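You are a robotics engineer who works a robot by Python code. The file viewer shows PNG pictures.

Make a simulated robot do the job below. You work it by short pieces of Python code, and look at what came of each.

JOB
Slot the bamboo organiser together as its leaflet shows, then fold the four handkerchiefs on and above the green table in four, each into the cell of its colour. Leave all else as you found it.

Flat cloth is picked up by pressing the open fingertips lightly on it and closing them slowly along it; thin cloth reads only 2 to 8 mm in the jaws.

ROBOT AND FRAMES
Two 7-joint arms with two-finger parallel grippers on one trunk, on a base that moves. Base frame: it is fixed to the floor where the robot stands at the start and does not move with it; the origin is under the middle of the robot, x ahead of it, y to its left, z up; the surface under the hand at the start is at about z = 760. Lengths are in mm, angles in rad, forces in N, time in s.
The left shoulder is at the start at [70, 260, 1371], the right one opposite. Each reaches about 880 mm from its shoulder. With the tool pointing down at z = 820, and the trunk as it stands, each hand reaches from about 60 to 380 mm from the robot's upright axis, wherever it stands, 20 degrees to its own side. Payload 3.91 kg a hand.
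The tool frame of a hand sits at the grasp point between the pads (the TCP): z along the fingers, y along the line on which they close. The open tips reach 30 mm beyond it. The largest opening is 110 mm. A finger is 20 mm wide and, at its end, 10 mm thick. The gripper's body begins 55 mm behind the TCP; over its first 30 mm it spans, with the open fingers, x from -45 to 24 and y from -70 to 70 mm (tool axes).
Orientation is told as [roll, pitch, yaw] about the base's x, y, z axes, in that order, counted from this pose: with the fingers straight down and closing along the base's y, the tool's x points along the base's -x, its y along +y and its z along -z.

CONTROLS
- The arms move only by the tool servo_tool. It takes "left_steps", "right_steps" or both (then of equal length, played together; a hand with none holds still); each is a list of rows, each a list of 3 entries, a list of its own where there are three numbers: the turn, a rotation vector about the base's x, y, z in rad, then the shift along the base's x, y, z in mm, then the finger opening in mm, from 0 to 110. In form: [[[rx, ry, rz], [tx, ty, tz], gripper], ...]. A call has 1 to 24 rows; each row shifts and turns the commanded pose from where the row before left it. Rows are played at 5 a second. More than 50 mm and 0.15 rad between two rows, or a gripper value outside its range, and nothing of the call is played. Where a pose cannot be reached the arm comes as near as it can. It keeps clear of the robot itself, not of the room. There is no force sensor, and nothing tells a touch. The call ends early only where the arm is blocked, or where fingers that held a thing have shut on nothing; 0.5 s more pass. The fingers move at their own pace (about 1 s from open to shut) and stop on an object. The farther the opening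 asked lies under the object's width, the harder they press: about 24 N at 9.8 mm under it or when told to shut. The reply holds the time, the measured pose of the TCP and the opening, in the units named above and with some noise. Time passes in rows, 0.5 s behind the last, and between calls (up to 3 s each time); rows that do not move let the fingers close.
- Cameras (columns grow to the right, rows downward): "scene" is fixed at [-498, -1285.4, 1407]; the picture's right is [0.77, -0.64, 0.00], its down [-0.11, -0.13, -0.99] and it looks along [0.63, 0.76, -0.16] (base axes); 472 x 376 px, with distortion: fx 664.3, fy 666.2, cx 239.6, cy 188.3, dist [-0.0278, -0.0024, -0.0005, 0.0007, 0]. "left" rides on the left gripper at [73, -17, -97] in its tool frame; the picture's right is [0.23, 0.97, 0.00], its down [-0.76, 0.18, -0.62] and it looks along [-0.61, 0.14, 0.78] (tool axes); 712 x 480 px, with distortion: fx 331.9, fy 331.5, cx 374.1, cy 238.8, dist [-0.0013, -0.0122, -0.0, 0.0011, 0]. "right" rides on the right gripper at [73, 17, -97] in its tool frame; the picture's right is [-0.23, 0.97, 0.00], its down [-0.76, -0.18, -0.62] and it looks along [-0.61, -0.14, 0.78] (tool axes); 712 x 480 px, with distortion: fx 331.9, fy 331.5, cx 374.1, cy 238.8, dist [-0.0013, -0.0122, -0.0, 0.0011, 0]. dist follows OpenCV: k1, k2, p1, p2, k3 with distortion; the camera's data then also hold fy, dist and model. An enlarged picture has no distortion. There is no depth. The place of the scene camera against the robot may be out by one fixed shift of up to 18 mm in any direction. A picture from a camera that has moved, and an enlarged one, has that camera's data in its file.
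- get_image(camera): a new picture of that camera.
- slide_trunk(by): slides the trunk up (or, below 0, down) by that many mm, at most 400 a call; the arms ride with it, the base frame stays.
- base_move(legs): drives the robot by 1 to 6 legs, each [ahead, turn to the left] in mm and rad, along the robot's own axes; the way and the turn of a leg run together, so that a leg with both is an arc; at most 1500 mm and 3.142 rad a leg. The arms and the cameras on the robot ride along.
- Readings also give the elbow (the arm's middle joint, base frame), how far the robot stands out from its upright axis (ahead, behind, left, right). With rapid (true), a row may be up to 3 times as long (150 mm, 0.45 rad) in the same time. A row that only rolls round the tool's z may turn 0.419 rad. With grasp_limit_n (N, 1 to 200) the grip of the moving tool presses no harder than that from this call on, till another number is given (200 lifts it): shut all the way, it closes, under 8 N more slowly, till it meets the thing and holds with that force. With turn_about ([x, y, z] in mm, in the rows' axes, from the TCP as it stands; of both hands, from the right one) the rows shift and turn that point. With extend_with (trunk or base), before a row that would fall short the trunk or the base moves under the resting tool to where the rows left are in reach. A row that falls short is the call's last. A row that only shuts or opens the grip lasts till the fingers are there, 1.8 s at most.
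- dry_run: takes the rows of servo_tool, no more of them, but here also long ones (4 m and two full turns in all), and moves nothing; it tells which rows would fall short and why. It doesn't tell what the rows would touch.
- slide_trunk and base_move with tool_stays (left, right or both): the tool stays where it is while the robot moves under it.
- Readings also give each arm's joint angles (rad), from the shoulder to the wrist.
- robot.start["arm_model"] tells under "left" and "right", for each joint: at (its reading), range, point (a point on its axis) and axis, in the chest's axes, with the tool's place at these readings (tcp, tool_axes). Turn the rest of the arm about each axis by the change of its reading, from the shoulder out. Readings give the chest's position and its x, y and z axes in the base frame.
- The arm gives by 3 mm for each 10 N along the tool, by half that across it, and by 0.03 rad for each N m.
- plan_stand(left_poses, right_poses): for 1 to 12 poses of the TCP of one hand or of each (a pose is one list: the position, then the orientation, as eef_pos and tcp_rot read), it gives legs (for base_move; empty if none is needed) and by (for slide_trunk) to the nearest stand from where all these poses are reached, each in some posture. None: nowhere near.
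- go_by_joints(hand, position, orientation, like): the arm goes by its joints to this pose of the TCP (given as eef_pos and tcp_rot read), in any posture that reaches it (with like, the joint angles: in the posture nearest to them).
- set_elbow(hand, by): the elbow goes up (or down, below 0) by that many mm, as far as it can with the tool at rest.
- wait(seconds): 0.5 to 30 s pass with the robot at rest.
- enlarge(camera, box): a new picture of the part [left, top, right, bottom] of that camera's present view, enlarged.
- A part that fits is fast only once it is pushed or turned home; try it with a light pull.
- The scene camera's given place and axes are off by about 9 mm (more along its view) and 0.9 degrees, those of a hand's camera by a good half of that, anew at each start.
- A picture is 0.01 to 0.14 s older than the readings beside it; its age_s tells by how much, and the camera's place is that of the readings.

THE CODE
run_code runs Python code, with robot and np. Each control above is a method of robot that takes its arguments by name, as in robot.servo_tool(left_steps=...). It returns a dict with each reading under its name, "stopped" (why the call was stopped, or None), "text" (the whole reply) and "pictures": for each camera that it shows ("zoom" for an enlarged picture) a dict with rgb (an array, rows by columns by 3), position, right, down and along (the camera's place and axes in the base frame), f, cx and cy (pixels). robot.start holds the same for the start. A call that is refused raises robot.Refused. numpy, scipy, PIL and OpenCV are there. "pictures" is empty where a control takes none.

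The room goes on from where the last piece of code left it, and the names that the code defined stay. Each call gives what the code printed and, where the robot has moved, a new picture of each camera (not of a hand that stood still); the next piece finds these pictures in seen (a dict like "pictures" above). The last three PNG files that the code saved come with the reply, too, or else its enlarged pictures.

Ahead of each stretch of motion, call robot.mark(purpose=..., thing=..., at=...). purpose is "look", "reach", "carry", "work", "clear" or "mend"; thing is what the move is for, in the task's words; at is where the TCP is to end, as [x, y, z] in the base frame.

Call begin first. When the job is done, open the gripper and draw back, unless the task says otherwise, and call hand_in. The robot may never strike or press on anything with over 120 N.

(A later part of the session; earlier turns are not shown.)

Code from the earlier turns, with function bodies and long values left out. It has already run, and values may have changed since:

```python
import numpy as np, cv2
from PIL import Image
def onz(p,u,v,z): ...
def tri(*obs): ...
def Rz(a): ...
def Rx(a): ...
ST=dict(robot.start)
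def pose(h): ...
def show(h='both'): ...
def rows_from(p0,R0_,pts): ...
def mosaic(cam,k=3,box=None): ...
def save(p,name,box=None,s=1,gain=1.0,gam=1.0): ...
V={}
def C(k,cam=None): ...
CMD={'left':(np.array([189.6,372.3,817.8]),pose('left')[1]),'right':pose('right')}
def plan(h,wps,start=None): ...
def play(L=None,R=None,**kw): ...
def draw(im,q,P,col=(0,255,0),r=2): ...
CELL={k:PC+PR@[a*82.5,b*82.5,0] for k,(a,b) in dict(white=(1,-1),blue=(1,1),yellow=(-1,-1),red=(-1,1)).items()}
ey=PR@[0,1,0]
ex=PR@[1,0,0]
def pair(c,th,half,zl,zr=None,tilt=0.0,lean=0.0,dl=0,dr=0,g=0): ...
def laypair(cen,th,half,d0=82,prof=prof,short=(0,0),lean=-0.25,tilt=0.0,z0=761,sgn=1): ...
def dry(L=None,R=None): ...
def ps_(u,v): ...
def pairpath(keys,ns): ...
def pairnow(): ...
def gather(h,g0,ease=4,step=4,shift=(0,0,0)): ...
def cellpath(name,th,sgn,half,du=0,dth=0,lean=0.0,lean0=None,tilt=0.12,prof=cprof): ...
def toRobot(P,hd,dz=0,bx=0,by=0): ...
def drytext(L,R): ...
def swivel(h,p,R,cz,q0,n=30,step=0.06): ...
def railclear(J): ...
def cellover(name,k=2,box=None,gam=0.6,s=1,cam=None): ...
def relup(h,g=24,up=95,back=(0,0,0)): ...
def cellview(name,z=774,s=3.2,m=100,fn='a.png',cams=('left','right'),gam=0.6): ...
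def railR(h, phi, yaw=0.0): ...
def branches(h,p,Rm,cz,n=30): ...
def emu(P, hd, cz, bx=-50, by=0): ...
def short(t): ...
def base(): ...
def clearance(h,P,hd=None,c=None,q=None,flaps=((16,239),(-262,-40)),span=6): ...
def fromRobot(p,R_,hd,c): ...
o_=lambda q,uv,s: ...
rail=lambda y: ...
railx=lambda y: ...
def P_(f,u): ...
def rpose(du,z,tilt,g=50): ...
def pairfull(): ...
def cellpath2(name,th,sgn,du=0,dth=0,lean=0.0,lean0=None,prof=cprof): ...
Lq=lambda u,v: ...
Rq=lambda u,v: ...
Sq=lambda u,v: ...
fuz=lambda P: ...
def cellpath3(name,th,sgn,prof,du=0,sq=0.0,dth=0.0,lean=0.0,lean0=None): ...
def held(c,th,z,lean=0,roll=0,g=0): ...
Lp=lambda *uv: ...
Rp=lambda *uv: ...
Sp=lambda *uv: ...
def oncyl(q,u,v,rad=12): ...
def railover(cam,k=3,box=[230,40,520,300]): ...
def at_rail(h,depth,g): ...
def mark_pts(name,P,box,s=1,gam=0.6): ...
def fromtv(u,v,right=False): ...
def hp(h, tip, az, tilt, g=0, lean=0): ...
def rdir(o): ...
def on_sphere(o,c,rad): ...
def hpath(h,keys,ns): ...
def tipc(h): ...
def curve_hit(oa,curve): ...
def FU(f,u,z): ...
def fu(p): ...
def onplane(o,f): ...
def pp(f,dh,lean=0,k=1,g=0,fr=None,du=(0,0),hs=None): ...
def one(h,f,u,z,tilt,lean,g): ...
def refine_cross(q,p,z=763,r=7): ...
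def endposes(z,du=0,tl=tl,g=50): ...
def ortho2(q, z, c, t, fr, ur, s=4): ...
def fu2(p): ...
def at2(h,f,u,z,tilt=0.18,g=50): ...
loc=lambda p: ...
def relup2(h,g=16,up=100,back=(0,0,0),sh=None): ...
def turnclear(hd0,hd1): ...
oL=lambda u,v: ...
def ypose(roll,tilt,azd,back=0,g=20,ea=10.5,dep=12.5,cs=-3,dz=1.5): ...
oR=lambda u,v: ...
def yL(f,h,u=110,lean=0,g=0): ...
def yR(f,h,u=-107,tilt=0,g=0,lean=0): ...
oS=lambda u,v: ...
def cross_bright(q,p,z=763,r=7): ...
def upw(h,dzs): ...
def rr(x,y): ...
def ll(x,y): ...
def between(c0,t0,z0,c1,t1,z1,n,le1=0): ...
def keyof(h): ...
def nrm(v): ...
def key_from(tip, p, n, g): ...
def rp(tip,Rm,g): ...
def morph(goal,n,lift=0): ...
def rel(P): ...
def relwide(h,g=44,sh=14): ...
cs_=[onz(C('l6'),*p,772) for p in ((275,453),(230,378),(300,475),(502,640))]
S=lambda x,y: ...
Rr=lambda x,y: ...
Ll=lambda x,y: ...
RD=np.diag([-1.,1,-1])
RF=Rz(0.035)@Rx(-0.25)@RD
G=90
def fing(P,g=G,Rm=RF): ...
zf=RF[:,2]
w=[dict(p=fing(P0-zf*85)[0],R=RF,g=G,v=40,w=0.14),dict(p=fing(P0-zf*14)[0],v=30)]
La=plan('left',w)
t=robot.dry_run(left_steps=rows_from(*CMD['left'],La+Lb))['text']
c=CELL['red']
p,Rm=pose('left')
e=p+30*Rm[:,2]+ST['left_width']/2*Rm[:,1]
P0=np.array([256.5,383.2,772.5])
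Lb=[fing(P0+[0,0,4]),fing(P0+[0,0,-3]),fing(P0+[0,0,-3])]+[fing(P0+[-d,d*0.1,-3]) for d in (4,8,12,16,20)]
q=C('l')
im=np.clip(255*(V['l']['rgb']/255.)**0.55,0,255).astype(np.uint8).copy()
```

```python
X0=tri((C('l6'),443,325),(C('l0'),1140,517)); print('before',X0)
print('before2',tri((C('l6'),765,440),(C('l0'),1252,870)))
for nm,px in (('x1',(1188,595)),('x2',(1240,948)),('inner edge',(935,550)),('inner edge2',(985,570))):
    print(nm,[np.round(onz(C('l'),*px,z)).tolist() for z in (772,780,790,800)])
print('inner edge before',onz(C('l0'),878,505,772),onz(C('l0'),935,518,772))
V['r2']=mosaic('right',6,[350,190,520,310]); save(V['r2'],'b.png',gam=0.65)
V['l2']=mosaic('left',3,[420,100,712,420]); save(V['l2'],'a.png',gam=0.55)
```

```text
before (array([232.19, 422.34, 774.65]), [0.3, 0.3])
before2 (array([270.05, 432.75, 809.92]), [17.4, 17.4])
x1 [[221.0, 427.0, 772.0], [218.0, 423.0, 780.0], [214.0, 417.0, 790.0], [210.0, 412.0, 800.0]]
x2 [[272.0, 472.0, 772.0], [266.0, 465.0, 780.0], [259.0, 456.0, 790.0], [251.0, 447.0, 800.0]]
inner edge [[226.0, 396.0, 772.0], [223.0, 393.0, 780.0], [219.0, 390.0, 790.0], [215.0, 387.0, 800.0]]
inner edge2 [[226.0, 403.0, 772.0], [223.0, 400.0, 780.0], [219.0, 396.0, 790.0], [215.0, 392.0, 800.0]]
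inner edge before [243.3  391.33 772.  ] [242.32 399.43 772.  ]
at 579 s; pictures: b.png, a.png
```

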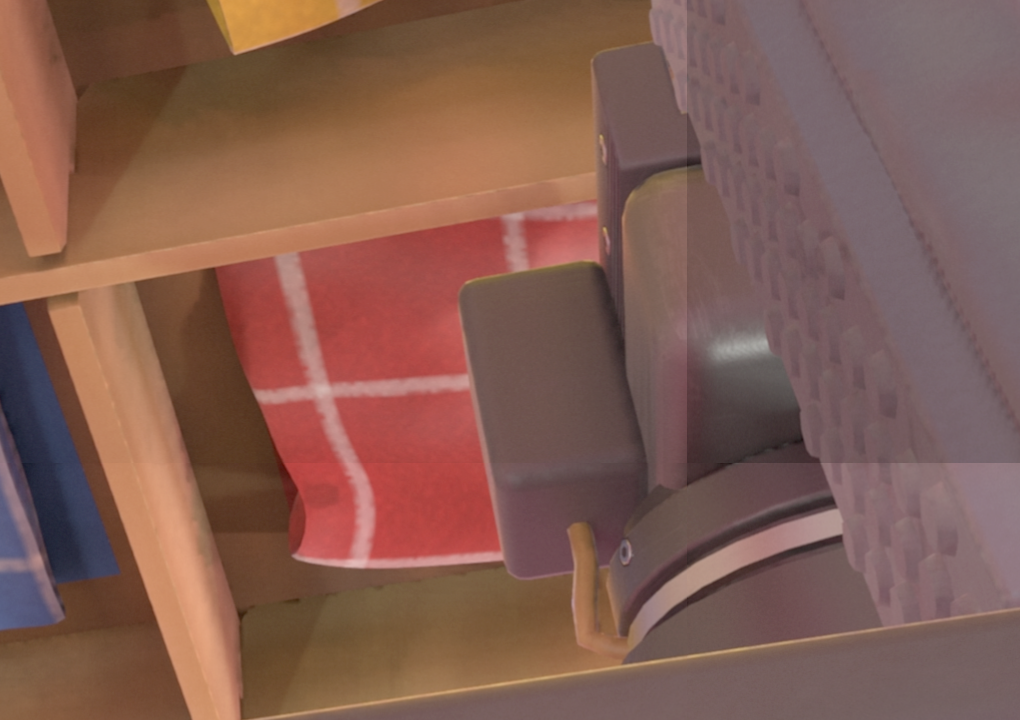

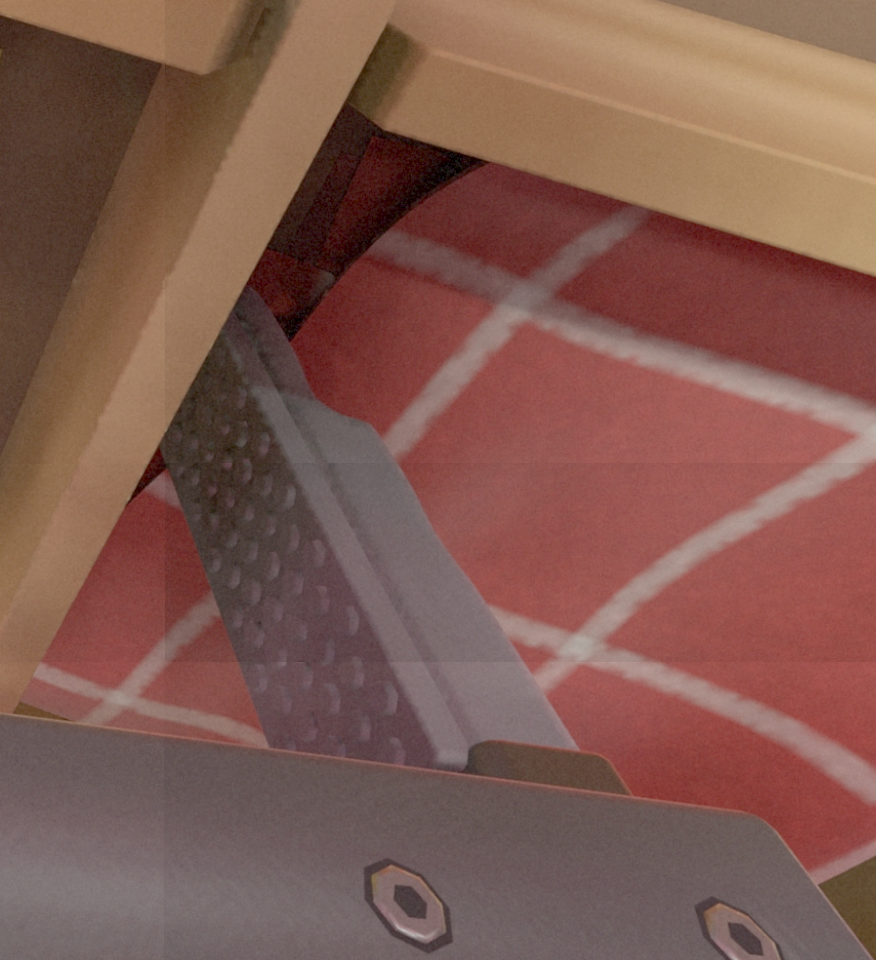

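```python
p,Rm=CMD['left']
L=plan('left',[dict(p=p+[2,0,10],n=1),dict(p=p+[4,1,70],n=2),dict(p=np.array([300,440,1010.]),R=Rz(0.035)@RD,n=4)])
print(short(robot.dry_run(left_steps=rows_from(*CMD['left'],L))['text']))
robot.mark(purpose='clear',thing='red handkerchief',at=[float(x) for x in L[-1][0]])
play(L,None)
V['l']=mosaic('left',4,[200,0,560,260]); save(V['l'],'a.png',gam=0.6)
V['s']=mosaic('scene',6,[0,245,200,350]); save(V['s'],'b.png',gam=0.6,s=1.4)
```

```text
OK
left err [ 0.9  1.5 -0.3] [-0.0029 -0.0021 -0.002 ]
left [ 300.9  441.5 1009.7] [-0.003 -0.002  0.033] w 91.0 q [ 1.48  0.46 -1.91  1.98 -1.24 -0.23  2.75] elb [214.0, 645.0, 1354.0] cz 1396.5 t 580.8
at 581 s; pictures: scene, left, a.png, b.png
```

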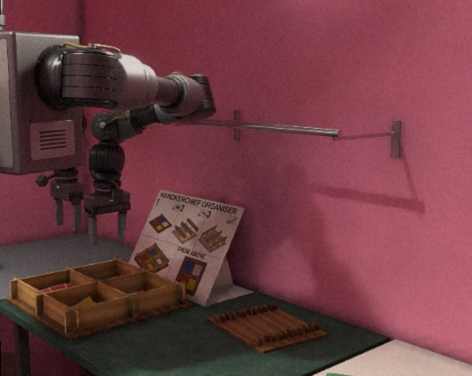

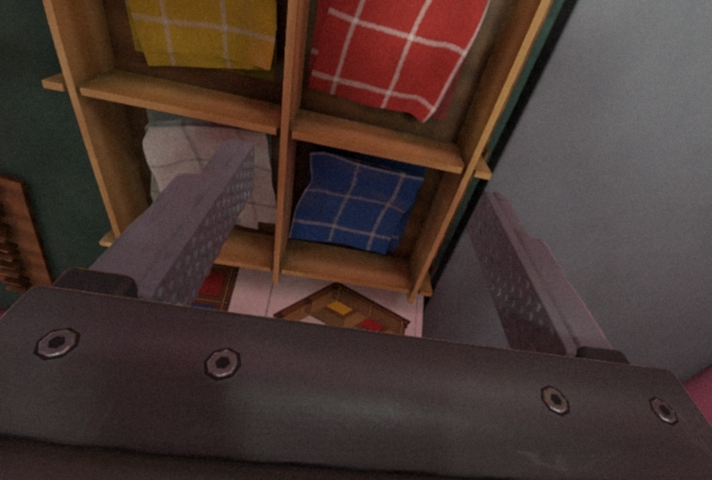

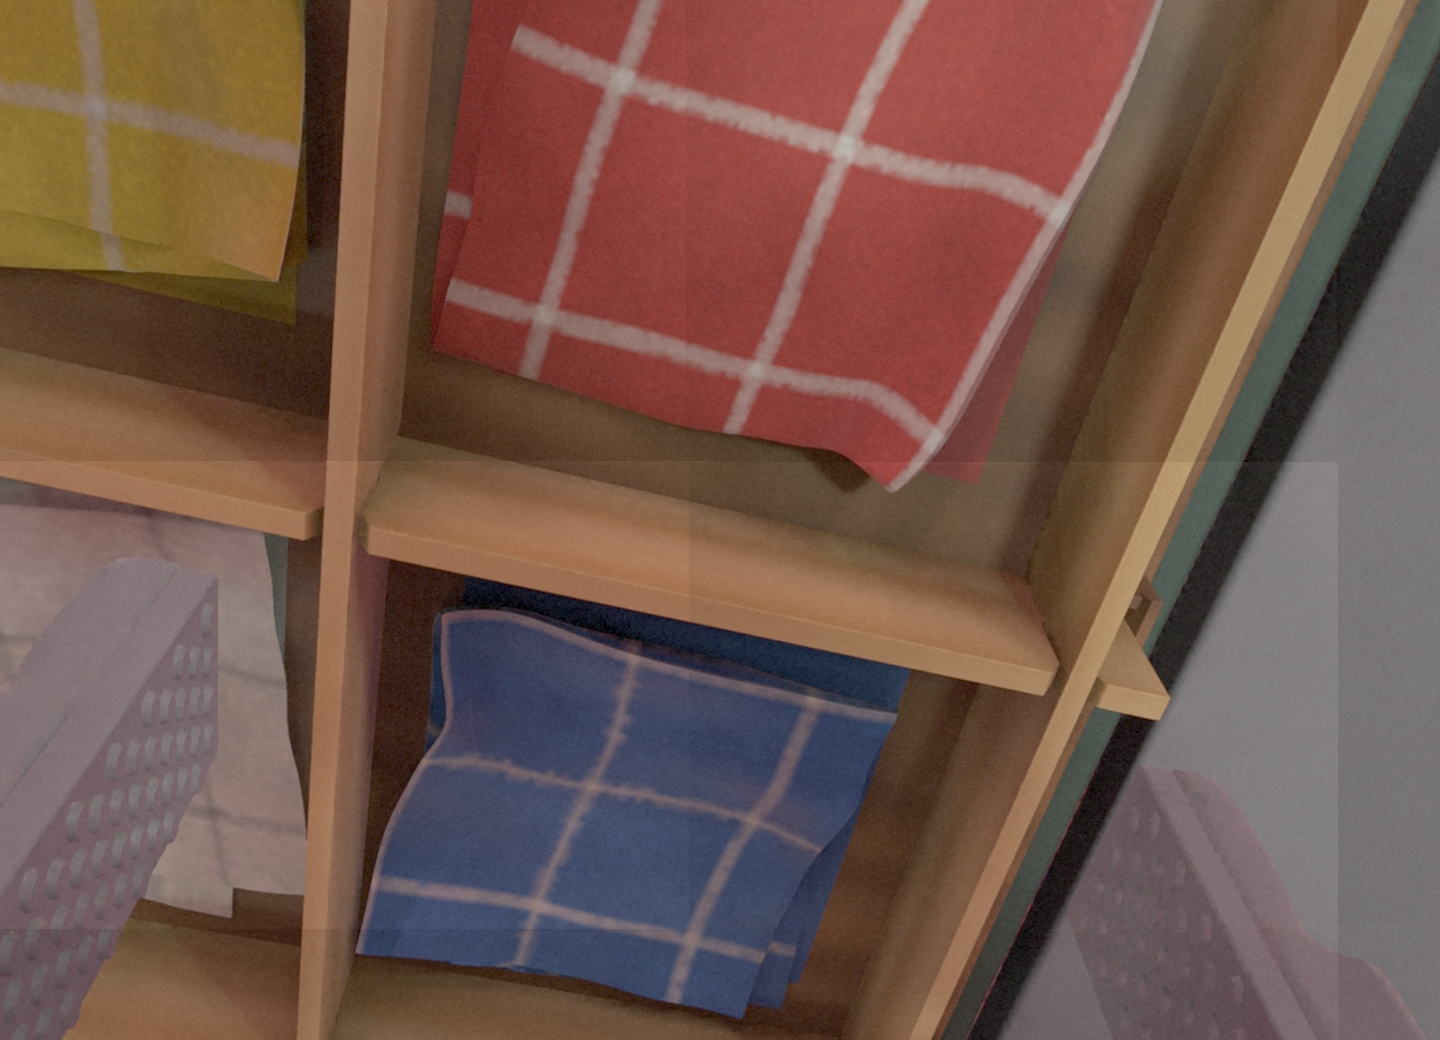

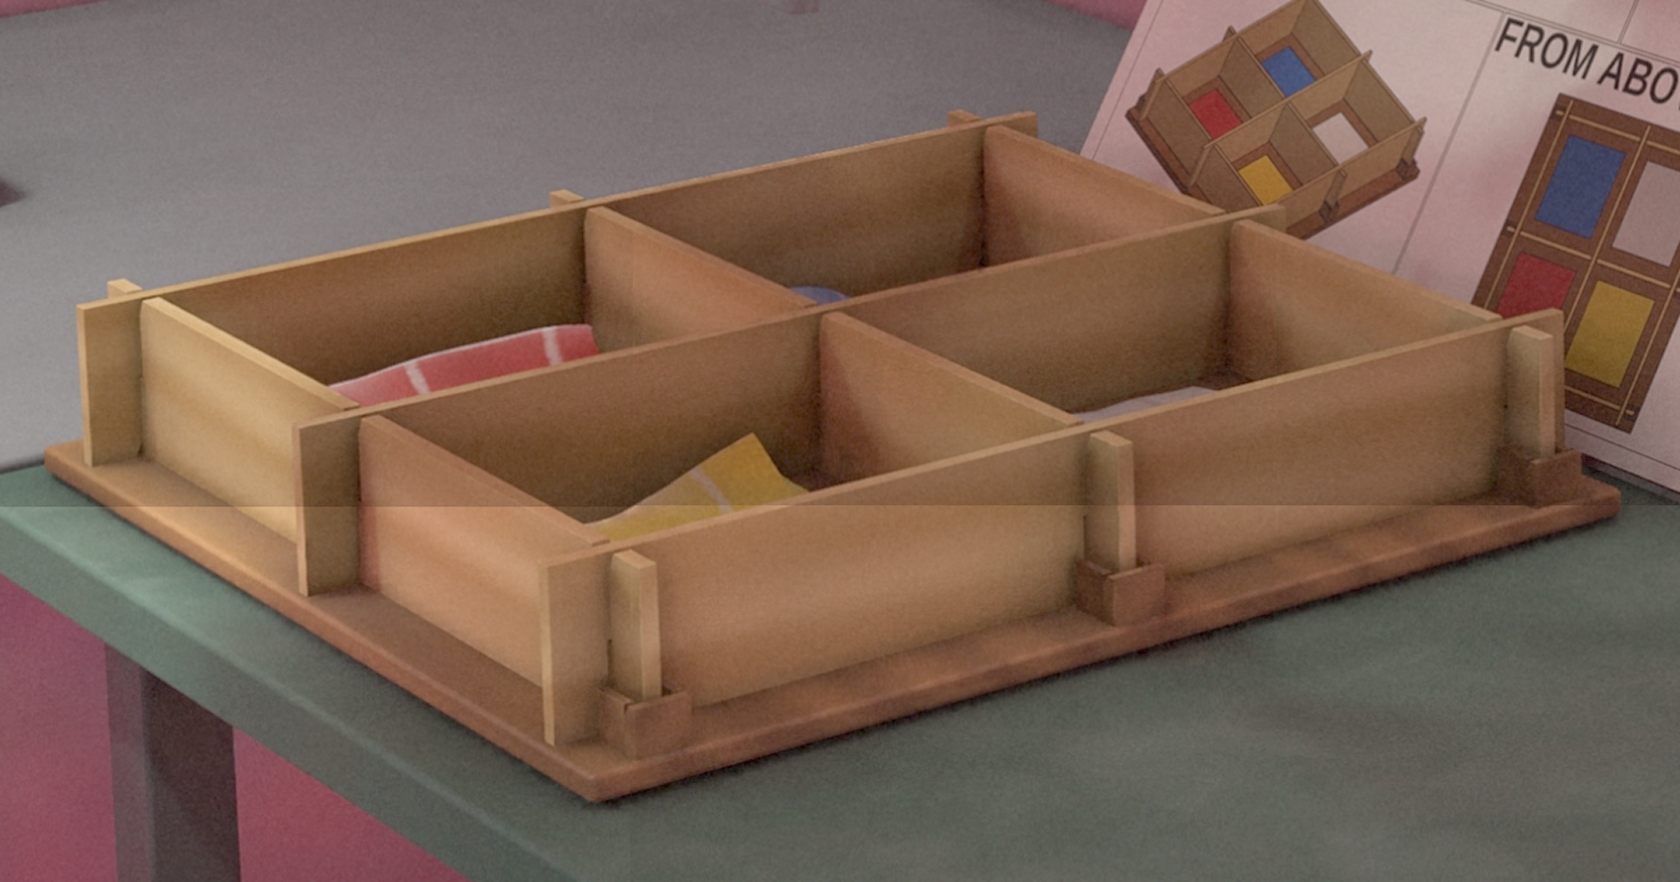

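```python
for nm,px in (('crease1 end',(433,348)),('inner stripe at edge',(446,203)),('top stripe at edge',(515,38)),('top mid stripe',(449,291)),('inner edge at top of view',(472,2))):
    print(nm,np.round(onz(C('l'),*px,772)))
a=mosaic('left',4,[230,0,500,60]); V['r2']=mosaic('right',5,[340,180,540,310])
save(V['r2'],'b.png',gam=0.65); show()
```

```text
crease1 end [330. 388. 772.]
inner stripe at edge [300. 387. 772.]
top stripe at edge [267. 396. 772.]
top mid stripe [317. 390. 772.]
inner edge at top of view [263. 387. 772.]
left [ 300.9  441.5 1009.7] [-0.003 -0.002  0.033] w 91.0 q [ 1.48  0.46 -1.91  1.98 -1.24 -0.23  2.75] elb [214.0, 645.0, 1354.0] cz 1396.5 t 580.8
right [ 309.8  229.3 1005.3] [ 0.    -0.045  1.604] w 69.6 q [ 1.47  0.02 -1.94  1.95 -1.22 -0.26  2.21] elb [454.0, 49.0, 1347.0] cz 1396.5 t 580.8
at 581 s; pictures: b.png
```

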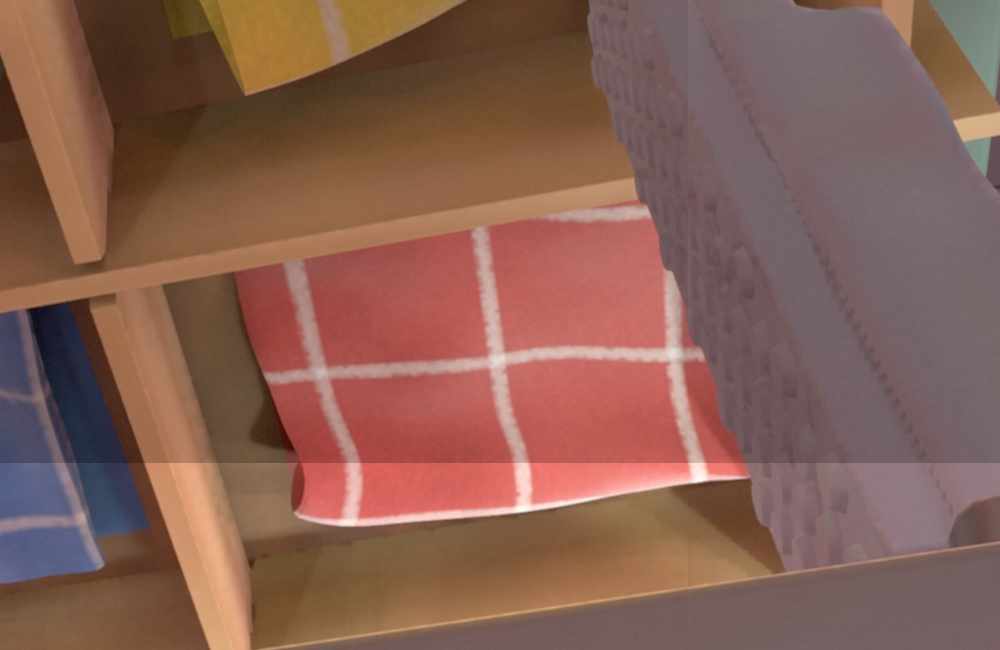

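Request:
hand_in()

```text
Handed in.
```

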